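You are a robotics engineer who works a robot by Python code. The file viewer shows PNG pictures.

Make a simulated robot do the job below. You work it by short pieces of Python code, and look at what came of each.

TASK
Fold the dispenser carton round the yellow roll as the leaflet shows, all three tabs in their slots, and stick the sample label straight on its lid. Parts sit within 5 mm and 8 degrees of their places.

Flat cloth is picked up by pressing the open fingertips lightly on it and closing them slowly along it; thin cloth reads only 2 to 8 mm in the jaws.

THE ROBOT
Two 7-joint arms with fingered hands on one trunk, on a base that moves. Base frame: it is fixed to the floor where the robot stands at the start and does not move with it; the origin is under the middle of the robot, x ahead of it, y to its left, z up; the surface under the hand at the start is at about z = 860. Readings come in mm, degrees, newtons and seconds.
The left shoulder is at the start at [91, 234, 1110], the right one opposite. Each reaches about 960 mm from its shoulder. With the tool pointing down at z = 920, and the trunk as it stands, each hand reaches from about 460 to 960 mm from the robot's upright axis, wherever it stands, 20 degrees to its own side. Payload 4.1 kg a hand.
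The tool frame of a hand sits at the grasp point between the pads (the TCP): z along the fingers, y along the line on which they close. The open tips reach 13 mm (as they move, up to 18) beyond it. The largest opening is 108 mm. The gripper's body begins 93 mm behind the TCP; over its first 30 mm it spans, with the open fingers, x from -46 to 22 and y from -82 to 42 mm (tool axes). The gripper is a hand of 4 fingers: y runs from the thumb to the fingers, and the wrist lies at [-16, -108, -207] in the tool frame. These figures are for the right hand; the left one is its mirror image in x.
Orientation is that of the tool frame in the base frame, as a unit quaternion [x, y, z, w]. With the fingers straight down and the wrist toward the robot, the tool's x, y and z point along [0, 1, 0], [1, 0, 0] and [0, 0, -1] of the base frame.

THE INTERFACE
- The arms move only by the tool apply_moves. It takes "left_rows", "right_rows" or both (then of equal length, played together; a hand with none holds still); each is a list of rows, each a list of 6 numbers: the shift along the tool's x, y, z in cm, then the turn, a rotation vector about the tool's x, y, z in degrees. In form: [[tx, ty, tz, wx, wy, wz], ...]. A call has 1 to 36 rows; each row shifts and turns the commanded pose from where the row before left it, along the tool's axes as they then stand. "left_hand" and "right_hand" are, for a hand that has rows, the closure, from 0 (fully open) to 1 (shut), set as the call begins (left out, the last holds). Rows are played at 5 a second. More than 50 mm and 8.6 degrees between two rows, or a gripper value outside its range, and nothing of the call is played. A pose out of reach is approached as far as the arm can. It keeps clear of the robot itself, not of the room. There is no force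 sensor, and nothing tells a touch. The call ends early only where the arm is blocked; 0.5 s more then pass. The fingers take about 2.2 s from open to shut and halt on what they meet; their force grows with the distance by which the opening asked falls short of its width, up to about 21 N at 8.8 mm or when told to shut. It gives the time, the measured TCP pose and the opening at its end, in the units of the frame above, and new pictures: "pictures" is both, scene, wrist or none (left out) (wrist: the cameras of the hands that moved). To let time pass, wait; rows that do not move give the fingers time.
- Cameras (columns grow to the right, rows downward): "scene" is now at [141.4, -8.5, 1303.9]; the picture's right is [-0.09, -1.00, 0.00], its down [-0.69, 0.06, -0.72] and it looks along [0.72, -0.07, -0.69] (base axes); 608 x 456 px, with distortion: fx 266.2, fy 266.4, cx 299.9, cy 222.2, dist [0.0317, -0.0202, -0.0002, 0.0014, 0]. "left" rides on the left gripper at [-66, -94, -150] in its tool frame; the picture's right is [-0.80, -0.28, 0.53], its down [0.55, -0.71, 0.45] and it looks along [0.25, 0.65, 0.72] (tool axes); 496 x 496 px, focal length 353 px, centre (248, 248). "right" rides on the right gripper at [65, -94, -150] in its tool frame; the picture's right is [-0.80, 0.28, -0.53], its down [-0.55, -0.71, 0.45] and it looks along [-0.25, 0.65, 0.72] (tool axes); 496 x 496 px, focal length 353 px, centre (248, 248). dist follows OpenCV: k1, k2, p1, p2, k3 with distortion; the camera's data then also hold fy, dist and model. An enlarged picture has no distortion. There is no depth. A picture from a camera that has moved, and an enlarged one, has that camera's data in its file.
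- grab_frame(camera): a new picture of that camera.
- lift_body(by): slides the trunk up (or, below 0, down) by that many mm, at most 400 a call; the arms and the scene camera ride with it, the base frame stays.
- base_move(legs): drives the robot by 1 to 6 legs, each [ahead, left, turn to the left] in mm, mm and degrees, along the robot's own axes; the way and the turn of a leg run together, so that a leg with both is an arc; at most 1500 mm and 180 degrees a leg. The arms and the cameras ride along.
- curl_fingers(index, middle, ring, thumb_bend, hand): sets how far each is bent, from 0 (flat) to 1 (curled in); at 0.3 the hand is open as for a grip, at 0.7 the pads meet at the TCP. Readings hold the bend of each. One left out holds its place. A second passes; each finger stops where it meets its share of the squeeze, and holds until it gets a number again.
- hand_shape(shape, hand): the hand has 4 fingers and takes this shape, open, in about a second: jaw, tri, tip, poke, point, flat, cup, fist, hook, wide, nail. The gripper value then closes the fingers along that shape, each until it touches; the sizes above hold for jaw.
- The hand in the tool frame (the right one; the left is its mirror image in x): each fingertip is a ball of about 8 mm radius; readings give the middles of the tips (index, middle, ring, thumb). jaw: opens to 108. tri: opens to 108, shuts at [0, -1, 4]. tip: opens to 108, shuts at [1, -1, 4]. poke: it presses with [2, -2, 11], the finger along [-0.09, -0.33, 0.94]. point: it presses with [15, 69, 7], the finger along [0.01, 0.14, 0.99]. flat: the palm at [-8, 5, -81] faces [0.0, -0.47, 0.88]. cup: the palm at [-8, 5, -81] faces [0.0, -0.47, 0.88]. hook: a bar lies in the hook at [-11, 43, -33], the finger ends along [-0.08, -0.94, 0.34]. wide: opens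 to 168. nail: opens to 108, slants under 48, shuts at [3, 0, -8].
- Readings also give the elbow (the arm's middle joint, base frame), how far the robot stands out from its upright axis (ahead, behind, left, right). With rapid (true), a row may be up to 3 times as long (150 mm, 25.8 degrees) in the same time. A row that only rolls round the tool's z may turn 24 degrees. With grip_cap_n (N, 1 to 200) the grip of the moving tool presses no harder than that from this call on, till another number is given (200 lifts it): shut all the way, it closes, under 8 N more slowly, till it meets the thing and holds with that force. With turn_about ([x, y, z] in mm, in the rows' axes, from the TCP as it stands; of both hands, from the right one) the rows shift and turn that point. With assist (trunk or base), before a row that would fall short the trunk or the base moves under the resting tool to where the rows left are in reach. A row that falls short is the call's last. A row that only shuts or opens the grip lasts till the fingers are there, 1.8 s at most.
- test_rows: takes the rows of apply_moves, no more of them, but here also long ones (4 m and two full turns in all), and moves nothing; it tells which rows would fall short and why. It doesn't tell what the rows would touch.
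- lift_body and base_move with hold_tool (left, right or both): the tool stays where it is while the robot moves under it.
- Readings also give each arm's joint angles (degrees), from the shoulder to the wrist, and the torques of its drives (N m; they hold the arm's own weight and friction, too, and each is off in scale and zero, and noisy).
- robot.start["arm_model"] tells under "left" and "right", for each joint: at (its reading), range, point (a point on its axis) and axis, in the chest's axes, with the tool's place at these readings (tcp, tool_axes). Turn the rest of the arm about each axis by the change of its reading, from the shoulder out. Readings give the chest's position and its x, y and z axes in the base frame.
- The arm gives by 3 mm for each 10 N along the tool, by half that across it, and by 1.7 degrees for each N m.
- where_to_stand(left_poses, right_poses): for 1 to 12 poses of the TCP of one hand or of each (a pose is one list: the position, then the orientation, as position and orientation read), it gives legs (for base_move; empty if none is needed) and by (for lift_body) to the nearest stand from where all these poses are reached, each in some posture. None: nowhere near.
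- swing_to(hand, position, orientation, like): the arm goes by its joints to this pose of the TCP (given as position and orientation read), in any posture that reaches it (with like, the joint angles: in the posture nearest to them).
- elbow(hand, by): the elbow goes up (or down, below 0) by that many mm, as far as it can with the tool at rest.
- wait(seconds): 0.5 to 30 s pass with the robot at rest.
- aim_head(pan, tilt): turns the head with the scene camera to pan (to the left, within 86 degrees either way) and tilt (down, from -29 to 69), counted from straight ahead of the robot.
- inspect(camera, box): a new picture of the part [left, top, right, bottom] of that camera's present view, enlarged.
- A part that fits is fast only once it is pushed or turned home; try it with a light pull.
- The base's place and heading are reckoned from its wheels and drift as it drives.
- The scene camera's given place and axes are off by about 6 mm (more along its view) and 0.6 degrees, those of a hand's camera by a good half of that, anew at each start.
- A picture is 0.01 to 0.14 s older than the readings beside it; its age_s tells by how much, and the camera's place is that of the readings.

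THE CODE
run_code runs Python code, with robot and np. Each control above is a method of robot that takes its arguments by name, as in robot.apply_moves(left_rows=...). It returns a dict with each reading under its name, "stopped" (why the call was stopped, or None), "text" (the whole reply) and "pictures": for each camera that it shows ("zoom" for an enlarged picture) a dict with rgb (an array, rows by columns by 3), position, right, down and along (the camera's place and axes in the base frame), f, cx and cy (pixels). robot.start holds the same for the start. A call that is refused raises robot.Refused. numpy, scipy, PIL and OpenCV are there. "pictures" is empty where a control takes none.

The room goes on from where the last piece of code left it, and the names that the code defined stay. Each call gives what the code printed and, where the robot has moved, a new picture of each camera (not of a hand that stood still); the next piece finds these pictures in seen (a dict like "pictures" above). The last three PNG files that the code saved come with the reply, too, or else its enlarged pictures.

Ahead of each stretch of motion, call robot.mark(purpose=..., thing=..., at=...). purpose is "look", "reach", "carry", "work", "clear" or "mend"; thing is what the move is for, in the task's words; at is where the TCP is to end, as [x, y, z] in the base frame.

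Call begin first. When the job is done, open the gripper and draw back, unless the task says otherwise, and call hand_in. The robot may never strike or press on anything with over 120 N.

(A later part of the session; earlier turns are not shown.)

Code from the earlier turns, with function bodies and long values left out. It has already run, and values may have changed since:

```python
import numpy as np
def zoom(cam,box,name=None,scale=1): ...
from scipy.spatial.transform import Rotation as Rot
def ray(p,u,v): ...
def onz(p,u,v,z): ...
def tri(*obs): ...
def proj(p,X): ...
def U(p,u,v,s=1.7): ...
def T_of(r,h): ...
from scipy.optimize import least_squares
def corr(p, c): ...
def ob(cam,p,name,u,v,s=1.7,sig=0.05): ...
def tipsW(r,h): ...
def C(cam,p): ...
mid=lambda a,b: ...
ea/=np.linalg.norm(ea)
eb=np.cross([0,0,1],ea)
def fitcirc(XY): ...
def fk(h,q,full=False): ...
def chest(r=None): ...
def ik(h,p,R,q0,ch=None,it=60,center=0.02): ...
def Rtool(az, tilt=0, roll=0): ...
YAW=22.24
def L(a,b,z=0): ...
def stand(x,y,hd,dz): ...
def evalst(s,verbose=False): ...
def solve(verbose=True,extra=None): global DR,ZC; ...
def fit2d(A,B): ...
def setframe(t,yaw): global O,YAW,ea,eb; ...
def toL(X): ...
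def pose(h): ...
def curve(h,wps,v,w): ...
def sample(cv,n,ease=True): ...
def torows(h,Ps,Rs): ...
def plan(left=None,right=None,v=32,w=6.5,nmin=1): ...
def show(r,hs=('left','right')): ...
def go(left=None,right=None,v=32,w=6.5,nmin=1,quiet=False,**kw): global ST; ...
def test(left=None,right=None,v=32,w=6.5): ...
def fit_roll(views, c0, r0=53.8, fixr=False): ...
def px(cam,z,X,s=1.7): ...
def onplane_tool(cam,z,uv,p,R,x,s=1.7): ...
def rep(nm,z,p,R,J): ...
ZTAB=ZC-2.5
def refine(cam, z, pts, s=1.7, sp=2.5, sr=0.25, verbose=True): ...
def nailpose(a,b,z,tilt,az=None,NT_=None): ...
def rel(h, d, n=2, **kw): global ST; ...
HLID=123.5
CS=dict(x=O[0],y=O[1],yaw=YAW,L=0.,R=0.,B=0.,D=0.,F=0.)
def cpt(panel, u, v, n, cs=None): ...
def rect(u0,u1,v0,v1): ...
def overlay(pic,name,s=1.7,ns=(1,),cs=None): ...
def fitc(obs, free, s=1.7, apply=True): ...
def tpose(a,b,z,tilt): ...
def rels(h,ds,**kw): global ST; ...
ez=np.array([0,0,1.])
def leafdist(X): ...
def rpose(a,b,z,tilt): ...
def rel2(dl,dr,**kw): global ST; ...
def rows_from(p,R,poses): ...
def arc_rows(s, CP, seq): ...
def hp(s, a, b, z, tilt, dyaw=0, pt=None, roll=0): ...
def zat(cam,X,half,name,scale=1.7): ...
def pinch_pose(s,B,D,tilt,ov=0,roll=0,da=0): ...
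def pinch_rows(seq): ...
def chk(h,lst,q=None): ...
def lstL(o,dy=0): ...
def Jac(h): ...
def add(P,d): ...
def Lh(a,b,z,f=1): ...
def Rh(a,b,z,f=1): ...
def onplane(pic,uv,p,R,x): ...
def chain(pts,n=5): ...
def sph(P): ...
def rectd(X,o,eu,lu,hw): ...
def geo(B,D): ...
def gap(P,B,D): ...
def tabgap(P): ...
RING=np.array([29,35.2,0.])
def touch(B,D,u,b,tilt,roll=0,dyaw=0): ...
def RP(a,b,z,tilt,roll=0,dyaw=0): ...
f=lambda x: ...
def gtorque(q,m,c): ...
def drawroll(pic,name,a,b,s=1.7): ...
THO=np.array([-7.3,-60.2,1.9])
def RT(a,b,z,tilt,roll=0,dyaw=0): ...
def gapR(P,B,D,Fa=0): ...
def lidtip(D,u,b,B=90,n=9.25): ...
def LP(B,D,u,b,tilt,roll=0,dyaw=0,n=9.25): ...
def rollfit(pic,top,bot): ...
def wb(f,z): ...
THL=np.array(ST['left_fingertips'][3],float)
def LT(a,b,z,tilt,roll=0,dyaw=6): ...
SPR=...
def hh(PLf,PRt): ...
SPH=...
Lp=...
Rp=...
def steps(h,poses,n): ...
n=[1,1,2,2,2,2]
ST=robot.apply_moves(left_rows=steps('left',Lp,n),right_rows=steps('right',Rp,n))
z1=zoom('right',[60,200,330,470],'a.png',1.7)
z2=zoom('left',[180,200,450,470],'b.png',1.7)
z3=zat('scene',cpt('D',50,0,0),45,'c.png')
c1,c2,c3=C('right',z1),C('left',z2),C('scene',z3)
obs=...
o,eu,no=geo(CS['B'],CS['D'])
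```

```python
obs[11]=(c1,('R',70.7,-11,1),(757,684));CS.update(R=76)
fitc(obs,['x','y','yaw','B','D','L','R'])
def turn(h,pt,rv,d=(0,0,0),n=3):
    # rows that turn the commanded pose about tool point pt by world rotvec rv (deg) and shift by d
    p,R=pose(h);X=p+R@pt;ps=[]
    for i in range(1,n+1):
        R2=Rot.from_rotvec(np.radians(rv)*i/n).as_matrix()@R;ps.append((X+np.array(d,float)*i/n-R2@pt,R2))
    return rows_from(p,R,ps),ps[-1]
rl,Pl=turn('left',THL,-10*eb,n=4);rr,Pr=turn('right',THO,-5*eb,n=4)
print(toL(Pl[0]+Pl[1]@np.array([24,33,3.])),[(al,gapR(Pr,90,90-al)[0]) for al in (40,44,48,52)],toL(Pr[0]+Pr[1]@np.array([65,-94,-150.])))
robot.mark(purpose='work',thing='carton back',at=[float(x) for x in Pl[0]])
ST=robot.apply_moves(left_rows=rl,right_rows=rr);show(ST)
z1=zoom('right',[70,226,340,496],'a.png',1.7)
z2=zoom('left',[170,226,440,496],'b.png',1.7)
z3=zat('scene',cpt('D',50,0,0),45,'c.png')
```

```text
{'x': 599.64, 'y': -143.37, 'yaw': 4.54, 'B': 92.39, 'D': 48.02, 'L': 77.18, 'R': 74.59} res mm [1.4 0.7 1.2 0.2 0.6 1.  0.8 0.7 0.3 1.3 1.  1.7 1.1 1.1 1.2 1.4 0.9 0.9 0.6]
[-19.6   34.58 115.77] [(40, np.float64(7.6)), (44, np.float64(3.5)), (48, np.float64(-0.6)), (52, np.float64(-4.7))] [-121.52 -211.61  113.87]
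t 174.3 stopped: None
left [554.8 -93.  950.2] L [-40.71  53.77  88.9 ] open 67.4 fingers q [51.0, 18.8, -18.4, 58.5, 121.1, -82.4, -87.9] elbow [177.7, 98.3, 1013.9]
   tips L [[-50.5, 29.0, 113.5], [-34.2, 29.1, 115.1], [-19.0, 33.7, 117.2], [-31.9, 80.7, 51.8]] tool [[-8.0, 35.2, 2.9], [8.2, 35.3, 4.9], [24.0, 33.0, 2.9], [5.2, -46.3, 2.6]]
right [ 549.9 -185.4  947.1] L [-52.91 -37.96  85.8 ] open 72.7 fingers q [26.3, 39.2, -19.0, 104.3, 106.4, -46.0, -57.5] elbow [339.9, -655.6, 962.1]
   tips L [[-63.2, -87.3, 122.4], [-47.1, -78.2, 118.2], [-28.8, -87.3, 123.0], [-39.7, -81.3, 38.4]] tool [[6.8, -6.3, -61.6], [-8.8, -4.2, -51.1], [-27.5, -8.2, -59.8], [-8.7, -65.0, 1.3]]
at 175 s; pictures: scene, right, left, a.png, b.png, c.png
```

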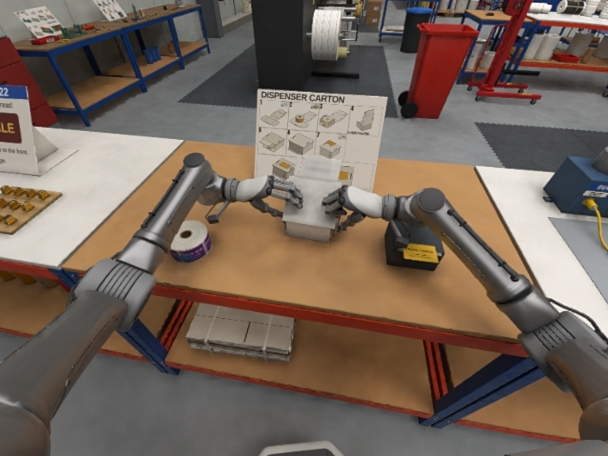

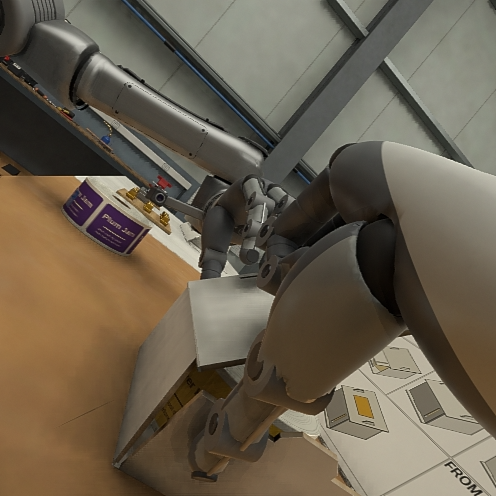

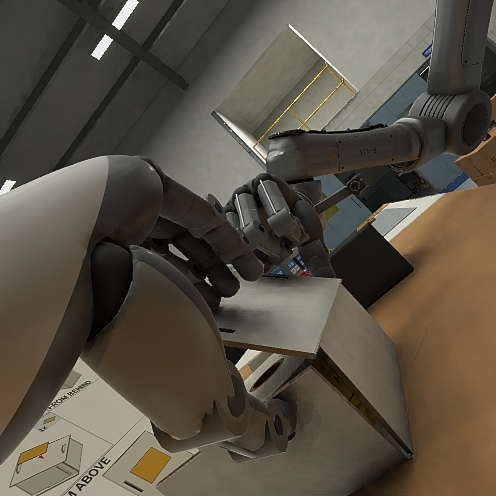

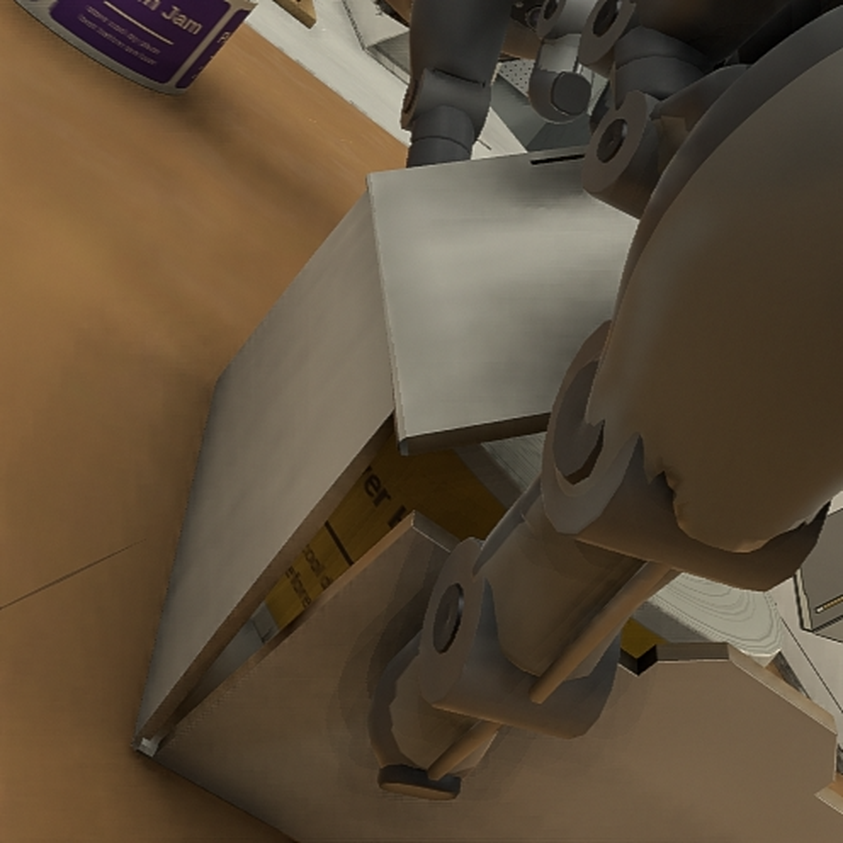

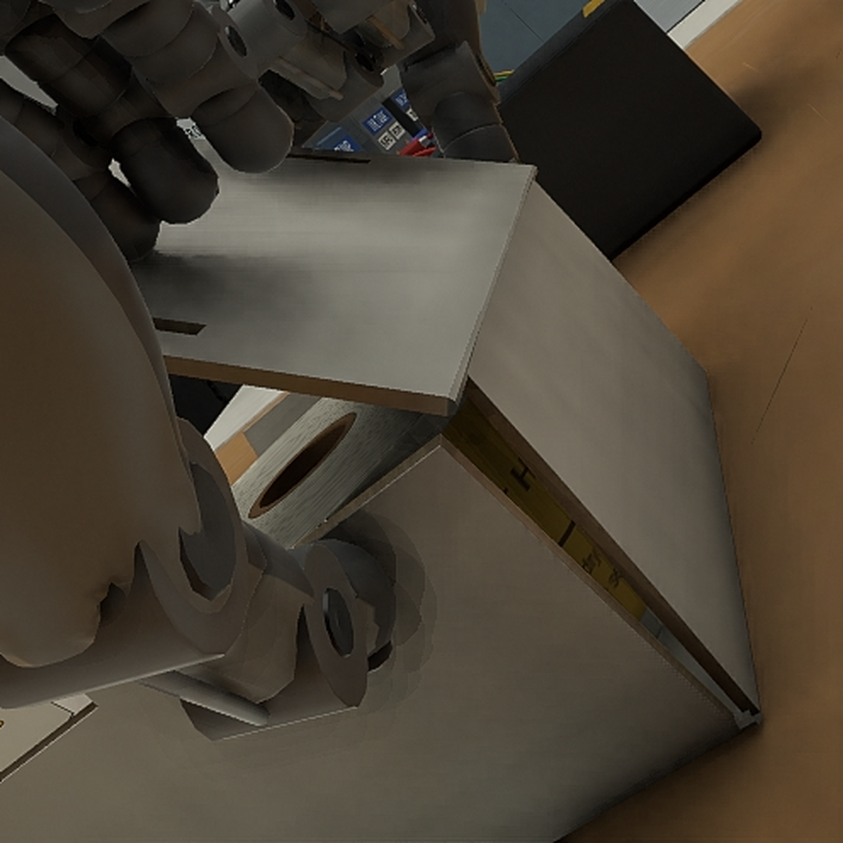

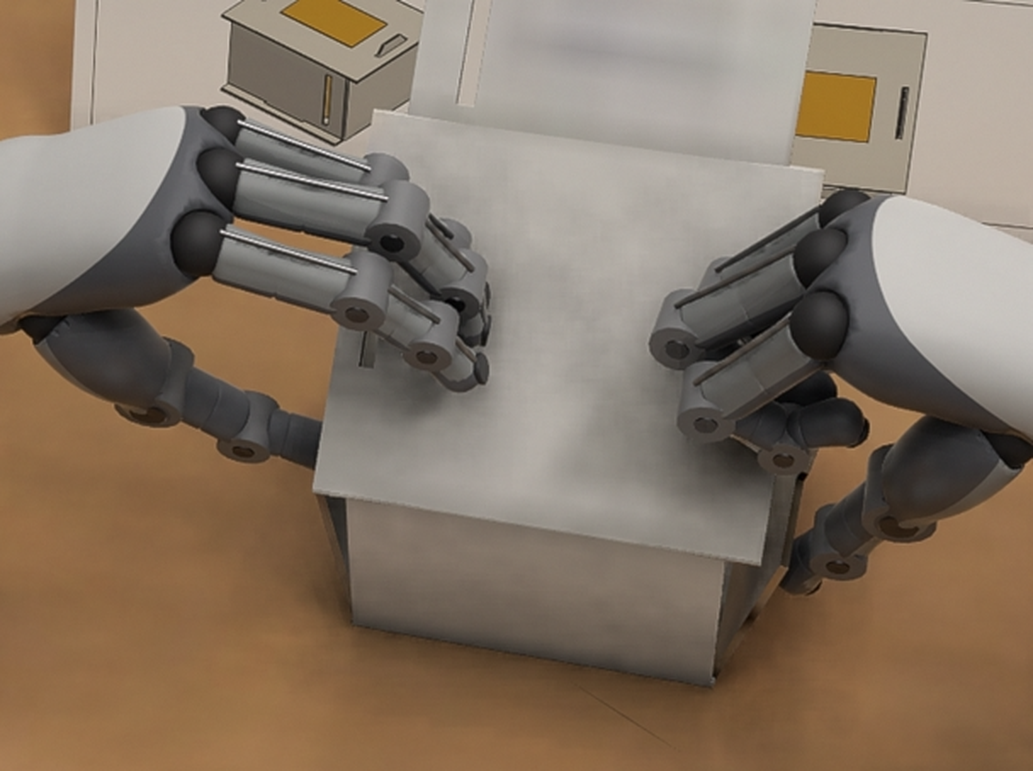

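```python
c1,c2,c3=C('right',z1),C('left',z2),C('scene',z3)
obs=[(c2,('D',0,-71.9,-1),(534,165)),(c2,('D',0,71.9,-1),(451,399)),(c2,('B',0,61,-1),(761,715)),(c2,('B',0,-61,-1),(708,379)),(c2,('L',59.8,-58.3,1),(441,432)),(c2,('D',41.8,63.3,-1),(198,335)),
(c1,('D',0,-71.9,-1),(402,438)),(c1,('D',0,71.9,-1),(369,174)),(c1,('B',0,-61,-1),(133,745)),(c1,('B',0,61,-1),(217,384)),(c1,('R',59.8,-58.3,1),(414,511)),(c1,('R',70.7,-11,1),(724,643)),
(c3,('B',0,61,-1),(353,624)),(c3,('B',0,-61,-1),(713,687)),(c3,('D',0,71.9,-1),(313,489)),(c3,('D',0,-71.9,-1),(761,562)),(c3,('D',HLID,-71.9,-1),(823,171)),(c3,('D',HLID,71.9,-1),(374,112))]
fitc(obs,['x','y','yaw','B','D','L','R'])
for k,v in {'D hinge R':[(c2,534,165),(c1,402,438),(c3,761,562)],'D hinge L':[(c2,451,399),(c1,369,174),(c3,313,489)],'B hinge R':[(c2,708,379),(c1,133,745),(c3,713,687)],'B hinge L':[(c2,761,715),(c1,217,384),(c3,353,624)]}.items():
    X,e=tri(*[U(*o) for o in v]);print(k,np.round(toL(X),1),np.round(e,1))
print('core',toL(onz(*U(c2,302,465),ZTAB+55.8)),toL(c2['position']))
o,d=ray(*U(c2,302,465));print('core size px',np.hypot(355-250,415-517), 'dist for 30mm', c2['f']*1.7*30/np.hypot(355-250,415-517))
print(np.round(toL(tipsW(ST,'left'))[3],1),np.round(toL(tipsW(ST,'right'))[3],1),wb(CS['L'],51.8),wb(CS['R'],38.4))
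```

```text
{'x': 599.98, 'y': -143.19, 'yaw': 4.42, 'B': 87.67, 'D': 46.58, 'L': 81.66, 'R': 73.83} res mm [2.  1.8 2.7 2.  1.1 0.7 1.3 1.6 1.2 1.5 1.4 1.4 0.5 1.  0.9 1.4 0.8 1.1]
D hinge R [-64.4 -71.8  64.6] [0.9 1.4 0.6]
D hinge L [-64.7  71.8  64.5] [1.1 1.3 0.5]
B hinge R [-61.6 -61.    0.9] [1.2 1.5 0.8]
B hinge L [-62.4  60.5   1.8] [1.4 1.5 0.2]
core [ 6.51 -4.92 55.8 ] [-124.98  215.38   97.67]
core size px 146.38647478507022 dist for 30mm 225.65404384865323
[-32.4  80.5  51.8] [-39.9 -81.5  38.4] 77.75703701081663 81.40396020826738
at 175 s; pictures: none, as the robot has not moved
```

```python
robot.mark(purpose='work',thing='carton side walls',at=[float(x) for x in pose('left')[0]-12.5*eb])
dl=[-eb*x for x in (0,0.5,1.5,2,2,2,1.7,1.5,1.3,0)]
dr=[eb*x+ez*z for x,z in ((2,.5),(2.5,.5),(2.2,.5),(2,.5),(2,.5),(1.3,0),(0.8,0),(0,0),(0,0),(0,0))]
r=rel2(dl,dr)
z1=zoom('right',[70,226,340,496],'a.png',1.7)
z2=zoom('left',[170,226,440,496],'b.png',1.7)
z3=zat('scene',cpt('D',50,0,0),45,'c.png')
```

```text
t 177.0 stopped: None
left [ 554.3 -105.   948.3] L [-42.6  41.6  87. ] open 62.9 fingers q [50.9, 18.8, -20.1, 60.1, 121.8, -80.3, -87.4] elbow [173.7, 100.4, 1014.0]
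   tips L [[-52.3, 16.9, 111.6], [-36.1, 17.0, 113.2], [-20.8, 21.6, 115.3], [-36.0, 66.2, 53.9]] tool [[-8.0, 35.2, 2.9], [8.2, 35.3, 4.9], [24.0, 33.0, 2.9], [3.5, -41.6, 1.7]]
right [ 549.6 -172.2  951. ] L [-52.47 -25.03  89.7 ] open 74.3 fingers q [27.6, 38.6, -20.1, 104.4, 104.8, -45.1, -55.9] elbow [342.8, -645.9, 961.4]
   tips L [[-62.6, -74.4, 126.3], [-46.6, -65.3, 122.1], [-28.2, -74.3, 126.9], [-39.5, -71.9, 40.9]] tool [[6.8, -6.3, -61.6], [-8.8, -4.2, -51.1], [-27.5, -8.2, -59.8], [-8.2, -68.4, -0.4]]
at 177 s; pictures: scene, right, left, a.png, b.png, c.png
```

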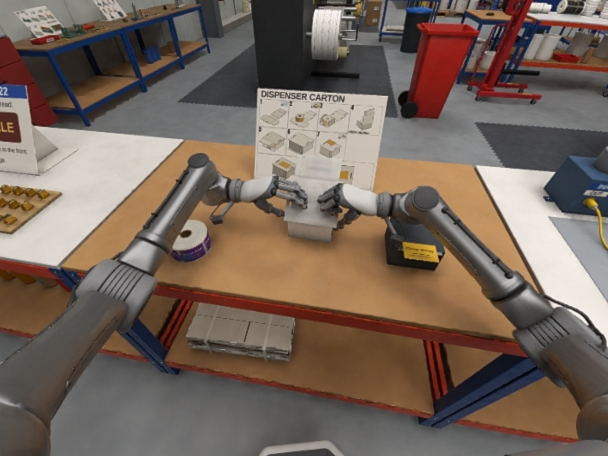

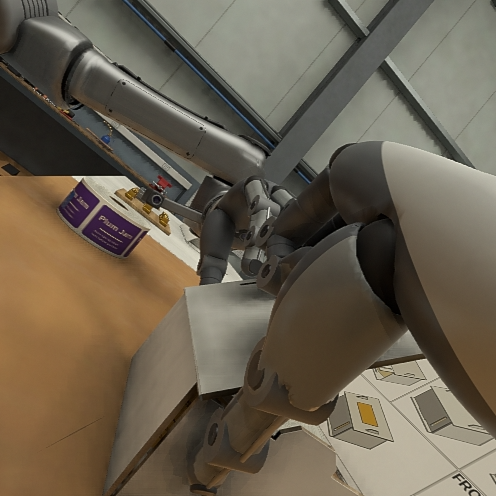

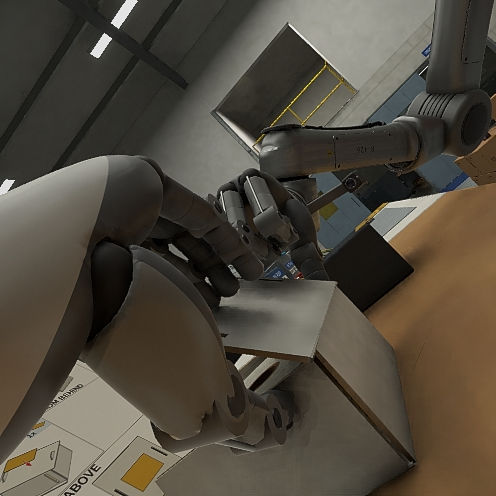

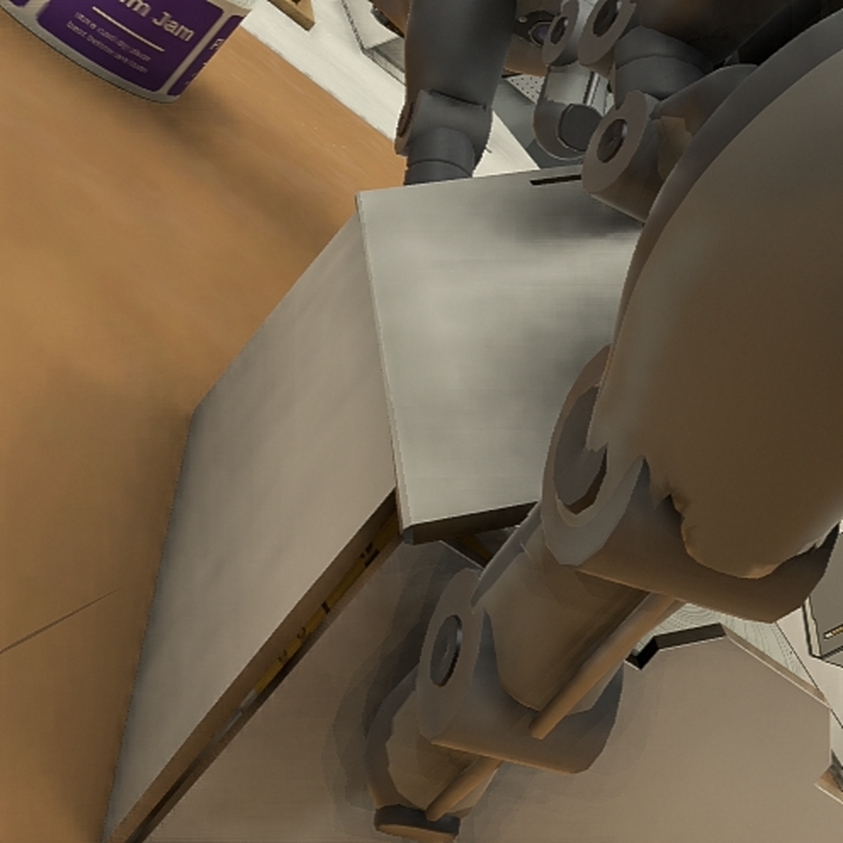

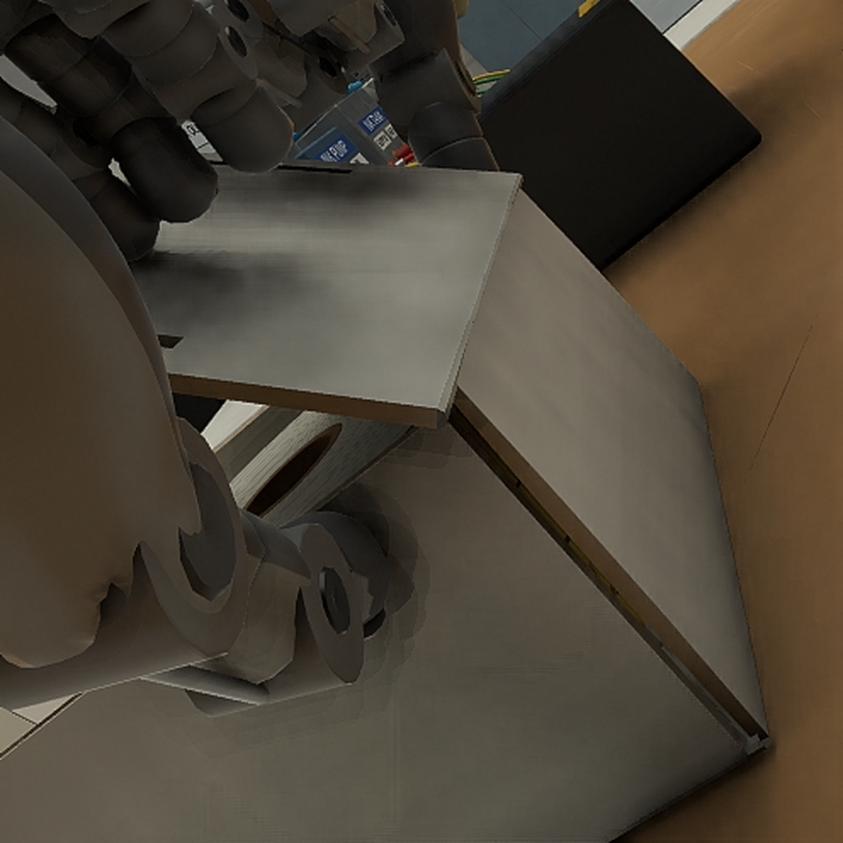

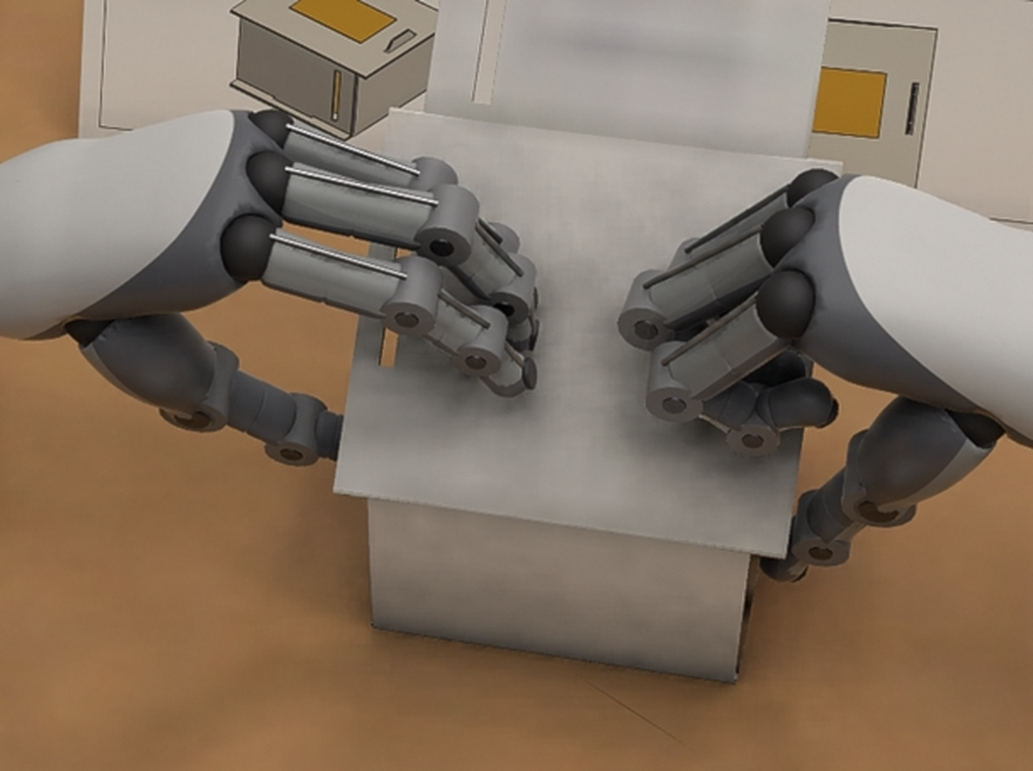

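```python
c1,c2,c3=C('right',z1),C('left',z2),C('scene',z3)
CS.update(L=92,R=86)
obs=[(c2,('D',0,-71.9,-1),(518,174)),(c2,('D',0,71.9,-1),(439,410)),(c2,('B',0,61,-1),(770,741)),(c2,('B',0,-61,-1),(699,387)),(c2,('D',41.8,63.3,-1),(175,348)),
(c1,('D',0,-71.9,-1),(405,527)),(c1,('D',0,71.9,-1),(359,192)),(c1,('B',0,61,-1),(192,417)),(c1,('R',70.7,-11,1),(720,624)),(c1,('R',59.8,-18,-1),(640,668)),
(c3,('B',0,61,-1),(372,625)),(c3,('B',0,-61,-1),(737,684)),(c3,('D',0,71.9,-1),(333,488)),(c3,('D',0,-71.9,-1),(785,555)),(c3,('D',HLID,-71.9,-1),(842,163)),(c3,('D',HLID,71.9,-1),(390,110))]
fitc(obs,['x','y','yaw','B','D','R'])
z4=zoom('left',[130,330,296,496],'a.png',1.7);c4=C('left',z4)
print(np.round(toL(tipsW(ST,'left'))[3],1),np.round(toL(tipsW(ST,'right'))[3],1),wb(CS['R'],40.9))
overlay(c2,'b.png',ns=(-1,));overlay(c1,'c.png',ns=(-1,))
```

```text
{'x': 599.55, 'y': -145.86, 'yaw': 5.97, 'B': 88.42, 'D': 46.74, 'R': 90.36} res mm [1.7 1.7 1.6 1.6 0.5 2.2 1.8 3.3 2.  2.1 1.  1.1 1.4 1.3 0.5 0.7]
[-33.5  69.8  53.9] [-40.8 -68.2  40.9] 69.99822402731931
at 177 s; pictures: a.png, b.png, c.png
```

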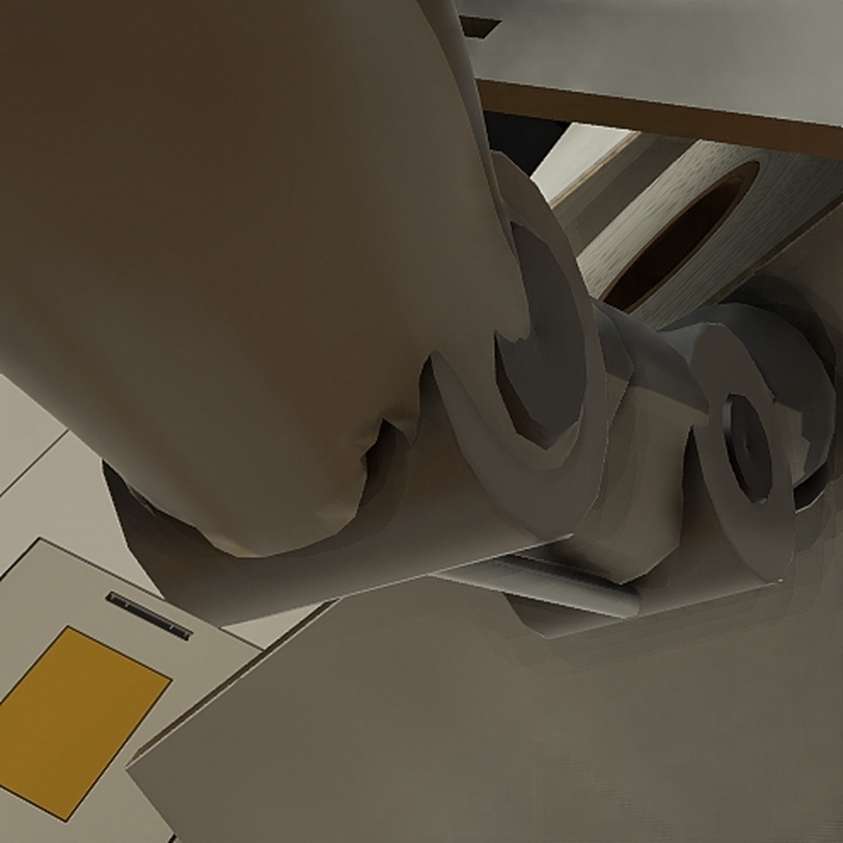

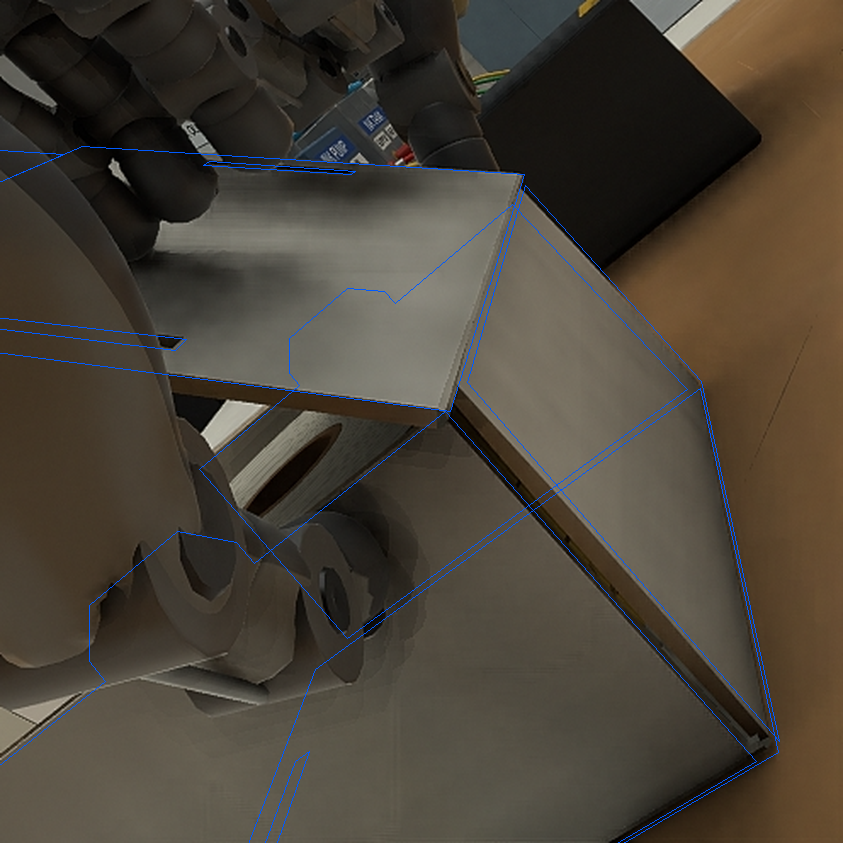

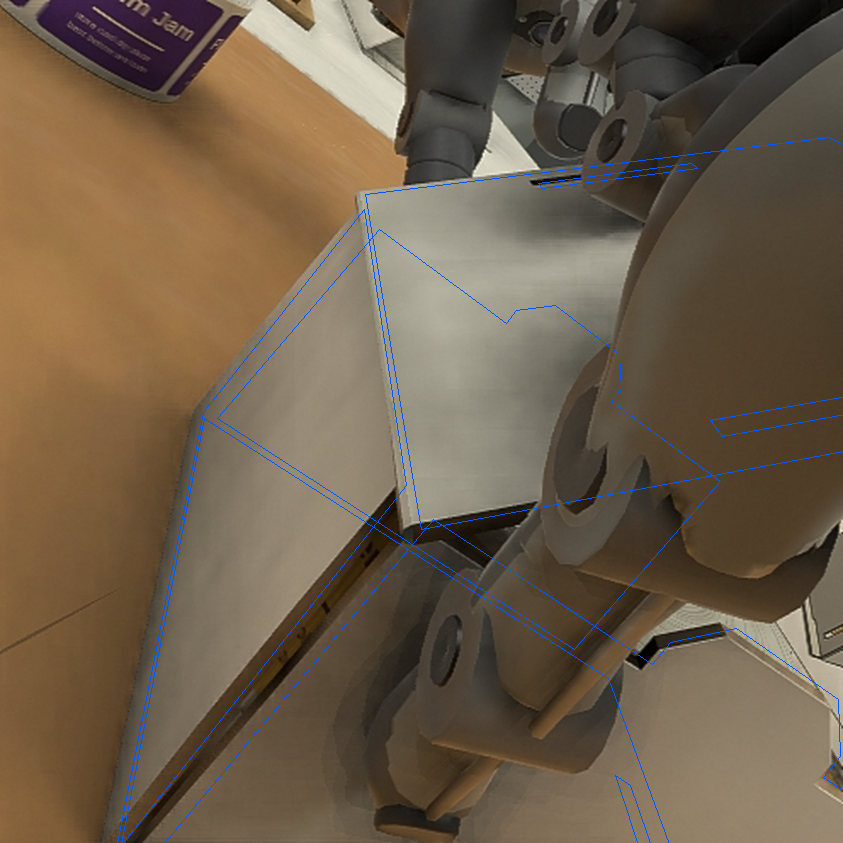

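```python
print(ST['left_joint torques'],ST['right_joint torques'],ST['left_bend'],ST['right_bend'])
print(np.round(Jac('right'),2))
z5=zoom('right',[90,330,256,496],'a.png',1.7);c5=C('right',z5)
z6=zoom('right',[230,370,356,496],'b.png',1.7);c6=C('right',z6)
z7=zoom('left',[280,320,446,486],'c.png',1.7);c7=C('left',z7)
```

```text
[26.42, 1.71, 6.35, 8.87, 1.61, 0.35, 0.13] [17.26, 8.48, 8.57, 7.76, 0.27, 0.8, -0.01] [0.5, 0.5, 0.5, 0.48] [1.0, 0.93, 0.95, 0.27]
[[ 0.17  0.23  0.55]
 [ 0.23 -0.43 -0.05]
 [ 0.32 -0.18  0.4 ]
 [-0.31  0.18  0.31]
 [-0.16  0.08  0.1 ]
 [ 0.18  0.04  0.14]
 [-0.04  0.    0.01]]
at 177 s; pictures: a.png, b.png, c.png
```

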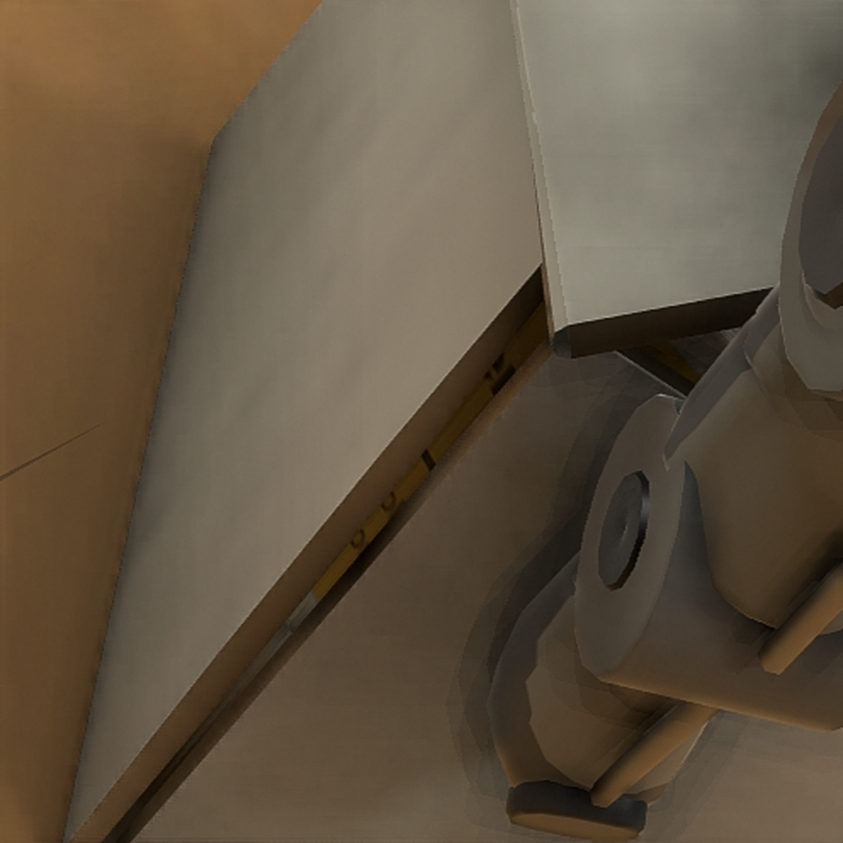

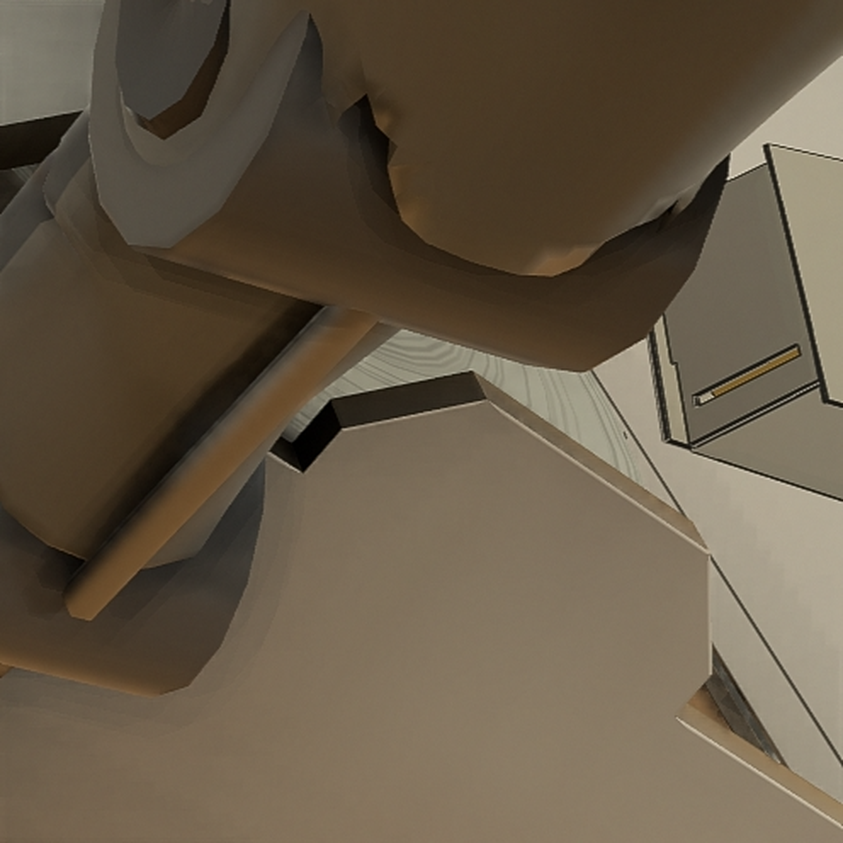

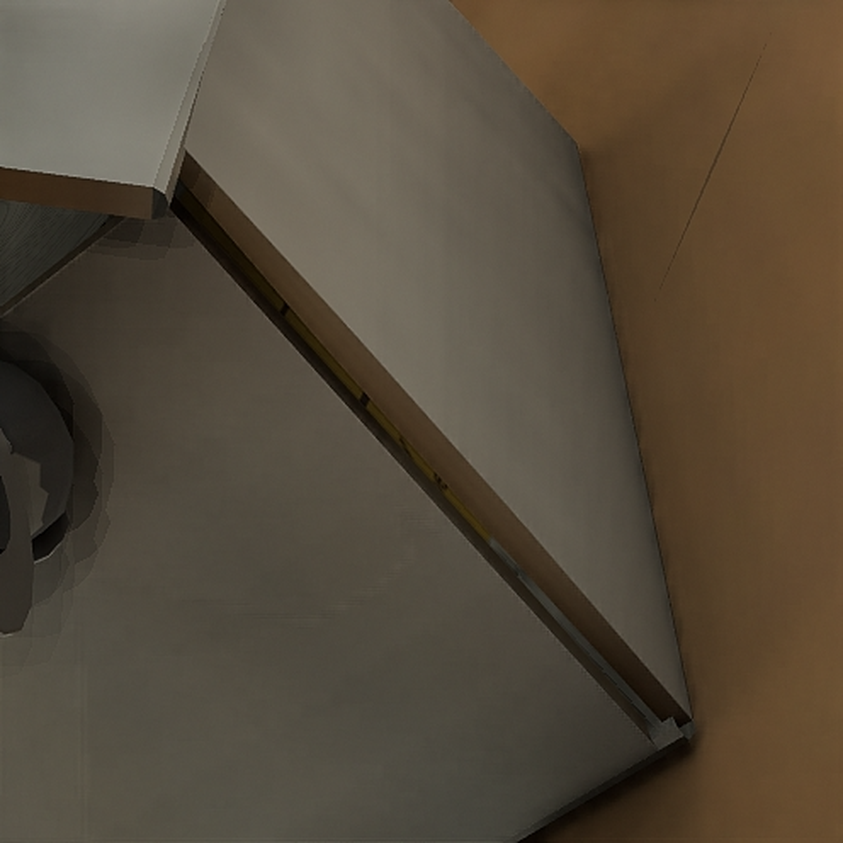

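```python
def fitj(obs,free,s=1.7,apply=True,sp=2.0,sr=0.3):
    # obs: (cam, pic, model point or (m1,m2) line, uv)
    cams=sorted({o[0] for o in obs});nf=len(free)
    def f(x,parts=False):
        cs=dict(CS,**dict(zip(free,x[:nf])));out=[];per=[]
        for cam,p,m,uv in obs:
            c=x[nf+6*cams.index(cam):nf+6*cams.index(cam)+6]
            q=cache.get((id(p),tuple(c)))
            if q is None: q=cache[(id(p),tuple(c))]=corrw(p,c)
            sg=0.45 if cam=='scene' else 0.2
            if isinstance(m[0],str):
                X=cpt(*m,cs);r=((proj(q,X)[0]+.5)*s-.5-np.array(uv))*np.linalg.norm(X-q['position'])/(q['f']*s)
            else:
                o,d=ray(*U(q,*uv,s));A,B_=cpt(*m[0],cs),cpt(*m[1],cs);n=np.cross(d,B_-A);r=np.array([(A-o)@n/np.linalg.norm(n)])
            out.append(r/sg);per.append(np.linalg.norm(r))
        if parts: return per
        for i,cam in enumerate(cams):
            c=x[nf+6*i:nf+6*i+6];k=0.5 if cam=='scene' else 1
            out+= [c[:3]/(sp*k),c[3:]/(sr*k)]
        return np.concatenate(out)
    cache={}
    r=least_squares(f,np.r_[[CS[k] for k in free],np.zeros(6*len(cams))],loss='soft_l1',f_scale=2)
    sd=np.sqrt(np.diag(np.linalg.pinv(r.jac.T@r.jac)))
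    print({k:(round(float(v),2),round(float(e),2)) for k,v,e in zip(free,r.x,sd)});print('res',np.round(f(r.x,True),1))
    cc={cam:r.x[nf+6*i:nf+6*i+6] for i,cam in enumerate(cams)};print({k:np.round(v,2) for k,v in cc.items()})
    if apply: CS.update(dict(zip(free,map(float,r.x[:nf]))));setframe([CS['x'],CS['y']],CS['yaw'])
    return cc
def corrw(p,c):
    Rm=Rot.from_rotvec(np.radians(c[3:])).as_matrix();q=dict(p);q['position']=np.array(p['position'])+c[:3]
    for k in ('right','down','along'): q[k]=Rm@np.array(p[k],float)
    return q
def LN(panel,v,n): return ((panel,0,v,n),(panel,60,v,n))
def LU(panel,u,n): return ((panel,u,-50,n),(panel,u,50,n))
obs=[('right',c5,('D',0,-71.9,-1),(567,326)),('right',c5,LN('D',-71.9,-1),(770,288))]+[('right',c5,LN('B',-61,-1),u) for u in ((541,265),(330,517),(68,840))]+[('right',c5,LN('B',-61,1),u) for u in ((545,304),(420,452),(316,584))]+[('right',c5,LN('R',-58.3,-1),u) for u in ((556,352),(350,590),(130,843))]+[('right',c5,LU('R',59.8,-1),u) for u in ((616,352),(680,393))]+[('right',c5,LN('B',61,-1),u) for u in ((215,138),(322,3))]
obs+=[('right',c6,('R',u,v,-1),uv) for u,v,uv in ((59.8,-18,(303,471)),(63.8,-18,(342,427)),(70.7,-11,(488,401)),(70.7,11,(708,553)),(63.8,18,(710,677)),(59.8,18,(678,717)))]
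obs+=[('right',c1,LN('D',71.9,-1),(470,178))]
obs+=[('left',c7,('D',0,71.9,-1),(155,188)),('left',c7,LN('D',71.9,-1),(0,167))]+[('left',c7,LN('B',61,-1),u) for u in ((186,150),(450,445),(692,718))]+[('left',c7,LN('B',61,1),u) for u in ((180,182),(400,423))]+[('left',c7,LN('L',-58.3,-1),u) for u in ((170,203),(400,460),(655,745))]+[('left',c7,LU('L',59.8,-1),u) for u in ((127,217),(0,317))]+[('left',c7,LN('B',-61,-1),u) for u in ((579,146),(452,2))]
obs+=[('left',c4,('L',59.8,58.3,-1),(127,766)),('left',c4,LN('L',58.3,-1),(178,832)),('left',c2,LN('D',-71.9,-1),(450,169)),('left',c2,('D',41.8,63.3,-1),(175,348))]
obs+=[('scene',c3,m,uv) for m,uv in ((('B',0,61,-1),(372,625)),(('B',0,-61,-1),(737,684)),(('D',0,71.9,-1),(333,488)),(('D',0,-71.9,-1),(785,555)),(('D',HLID,-71.9,-1),(842,163)),(('D',HLID,71.9,-1),(390,110)))]
cc=fitj(obs,['x','y','yaw','B','D','L','R'])
print(np.round(toL(tipsW(ST,'left'))[3],1),np.round(toL(tipsW(ST,'right'))[3],1))
```

```text
{'x': (600.47, 1.27), 'y': (-145.73, 1.31), 'yaw': (5.9, 0.17), 'B': (89.36, 0.15), 'D': (45.3, 0.35), 'L': (89.96, 0.55), 'R': (87.78, 0.32)}
res [0.2 0.1 0.2 0.  0.1 0.2 0.1 0.2 0.1 0.1 0.1 0.1 0.1 0.2 0.2 0.2 0.1 0.  0.2 0.3 0.3 0.1 0.3 0.1 0.3 0.2 0.3 0.2 0.2 0.3 0.2 0.1 0.1 0.1 0.3 0.3 0.1 0.1 0.1
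 0.6 0.8 1.2 0.6 0.4 0.7 1.3]
{'left': array([ 0.01,  1.97, -0.11,  0.04,  0.19,  0.06]), 'right': array([ 2.2 , -0.81,  1.3 , -0.14, -0.05, -0.16]), 'scene': array([-0.5 , -0.24,  0.6 ,  0.03, -0.03, -0.02])}
[-34.5  69.7  53.9] [-41.6 -68.3  40.9]
at 177 s; pictures: none, as the robot has not moved
```

```python
def tipT(h): return np.array(ST[h+'_fingertips'][3],float)
def both(lrv,ld,rrv,rd,n=4,**kw):
    global ST
    rl,Pl=turn('left',tipT('left'),lrv,ld,n);rr,Pr=turn('right',tipT('right'),rrv,rd,n)
    ST=robot.apply_moves(left_rows=rl,right_rows=rr,**kw);show(ST);print(ST['left_joint torques'],ST['right_joint torques'])
# sign check: for the left hand less tilt = turn about -ea ... computed from Rtool
def dtilt(s,t): 
    return np.degrees(Rot.from_matrix(Rtool(YAW-90*s,45+t)@Rtool(YAW-90*s,45).T).as_rotvec())
print(dtilt(1,-6),dtilt(-1,-2),ea)
robot.mark(purpose='work',thing='carton lid',at=[float(x) for x in pose('left')[0]-6*ez])
both(dtilt(1,-7)+4*eb,-1*ez,dtilt(-1,-2)+2*eb,-6*ez+0.5*eb,n=5)
def look3():
    global z1,z2,z3,c1,c2,c3
    z1=zoom('right',[90,256,330,496],'a.png',1.7);z2=zoom('left',[200,256,440,496],'b.png',1.7);z3=zat('scene',cpt('D',40,0,0),42,'c.png')
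    c1,c2,c3=C('right',z1),C('left',z2),C('scene',z3)
look3()
```

```text
[ 5.97  0.62 -0.  ] [-1.99 -0.21  0.  ] [0.99 0.1  0.  ]
t 178.7 stopped: None
left [ 557.7 -110.2  944.4] L [-38.9   39.74  83.1 ] open 70.3 fingers q [52.9, 19.9, -24.1, 62.7, 117.6, -78.2, -80.5] elbow [182.1, 101.4, 1024.5]
   tips L [[-47.6, 12.3, 105.1], [-31.3, 11.9, 105.6], [-15.8, 16.0, 107.1], [-31.6, 73.6, 47.0]] tool [[-8.0, 35.2, 2.9], [8.2, 35.3, 4.9], [24.0, 33.0, 2.9], [5.4, -49.7, 2.2]]
right [ 549.9 -170.1  941.6] L [-52.81 -19.04  80.3 ] open 75.6 fingers q [28.7, 39.0, -21.8, 103.6, 103.4, -45.4, -52.9] elbow [348.9, -646.8, 966.4]
   tips L [[-62.8, -66.6, 119.3], [-46.7, -58.0, 114.2], [-28.4, -67.3, 118.7], [-41.9, -71.8, 32.8]] tool [[6.8, -6.3, -61.6], [-8.8, -4.2, -51.1], [-27.5, -8.2, -59.8], [-9.1, -71.2, -2.7]]
[25.64, 2.33, 7.8, 7.25, 1.0, 0.28, 0.18] [17.53, 8.14, 8.73, 7.47, 0.23, 0.93, -0.09]
at 179 s; pictures: scene, right, left, a.png, b.png, c.png
```

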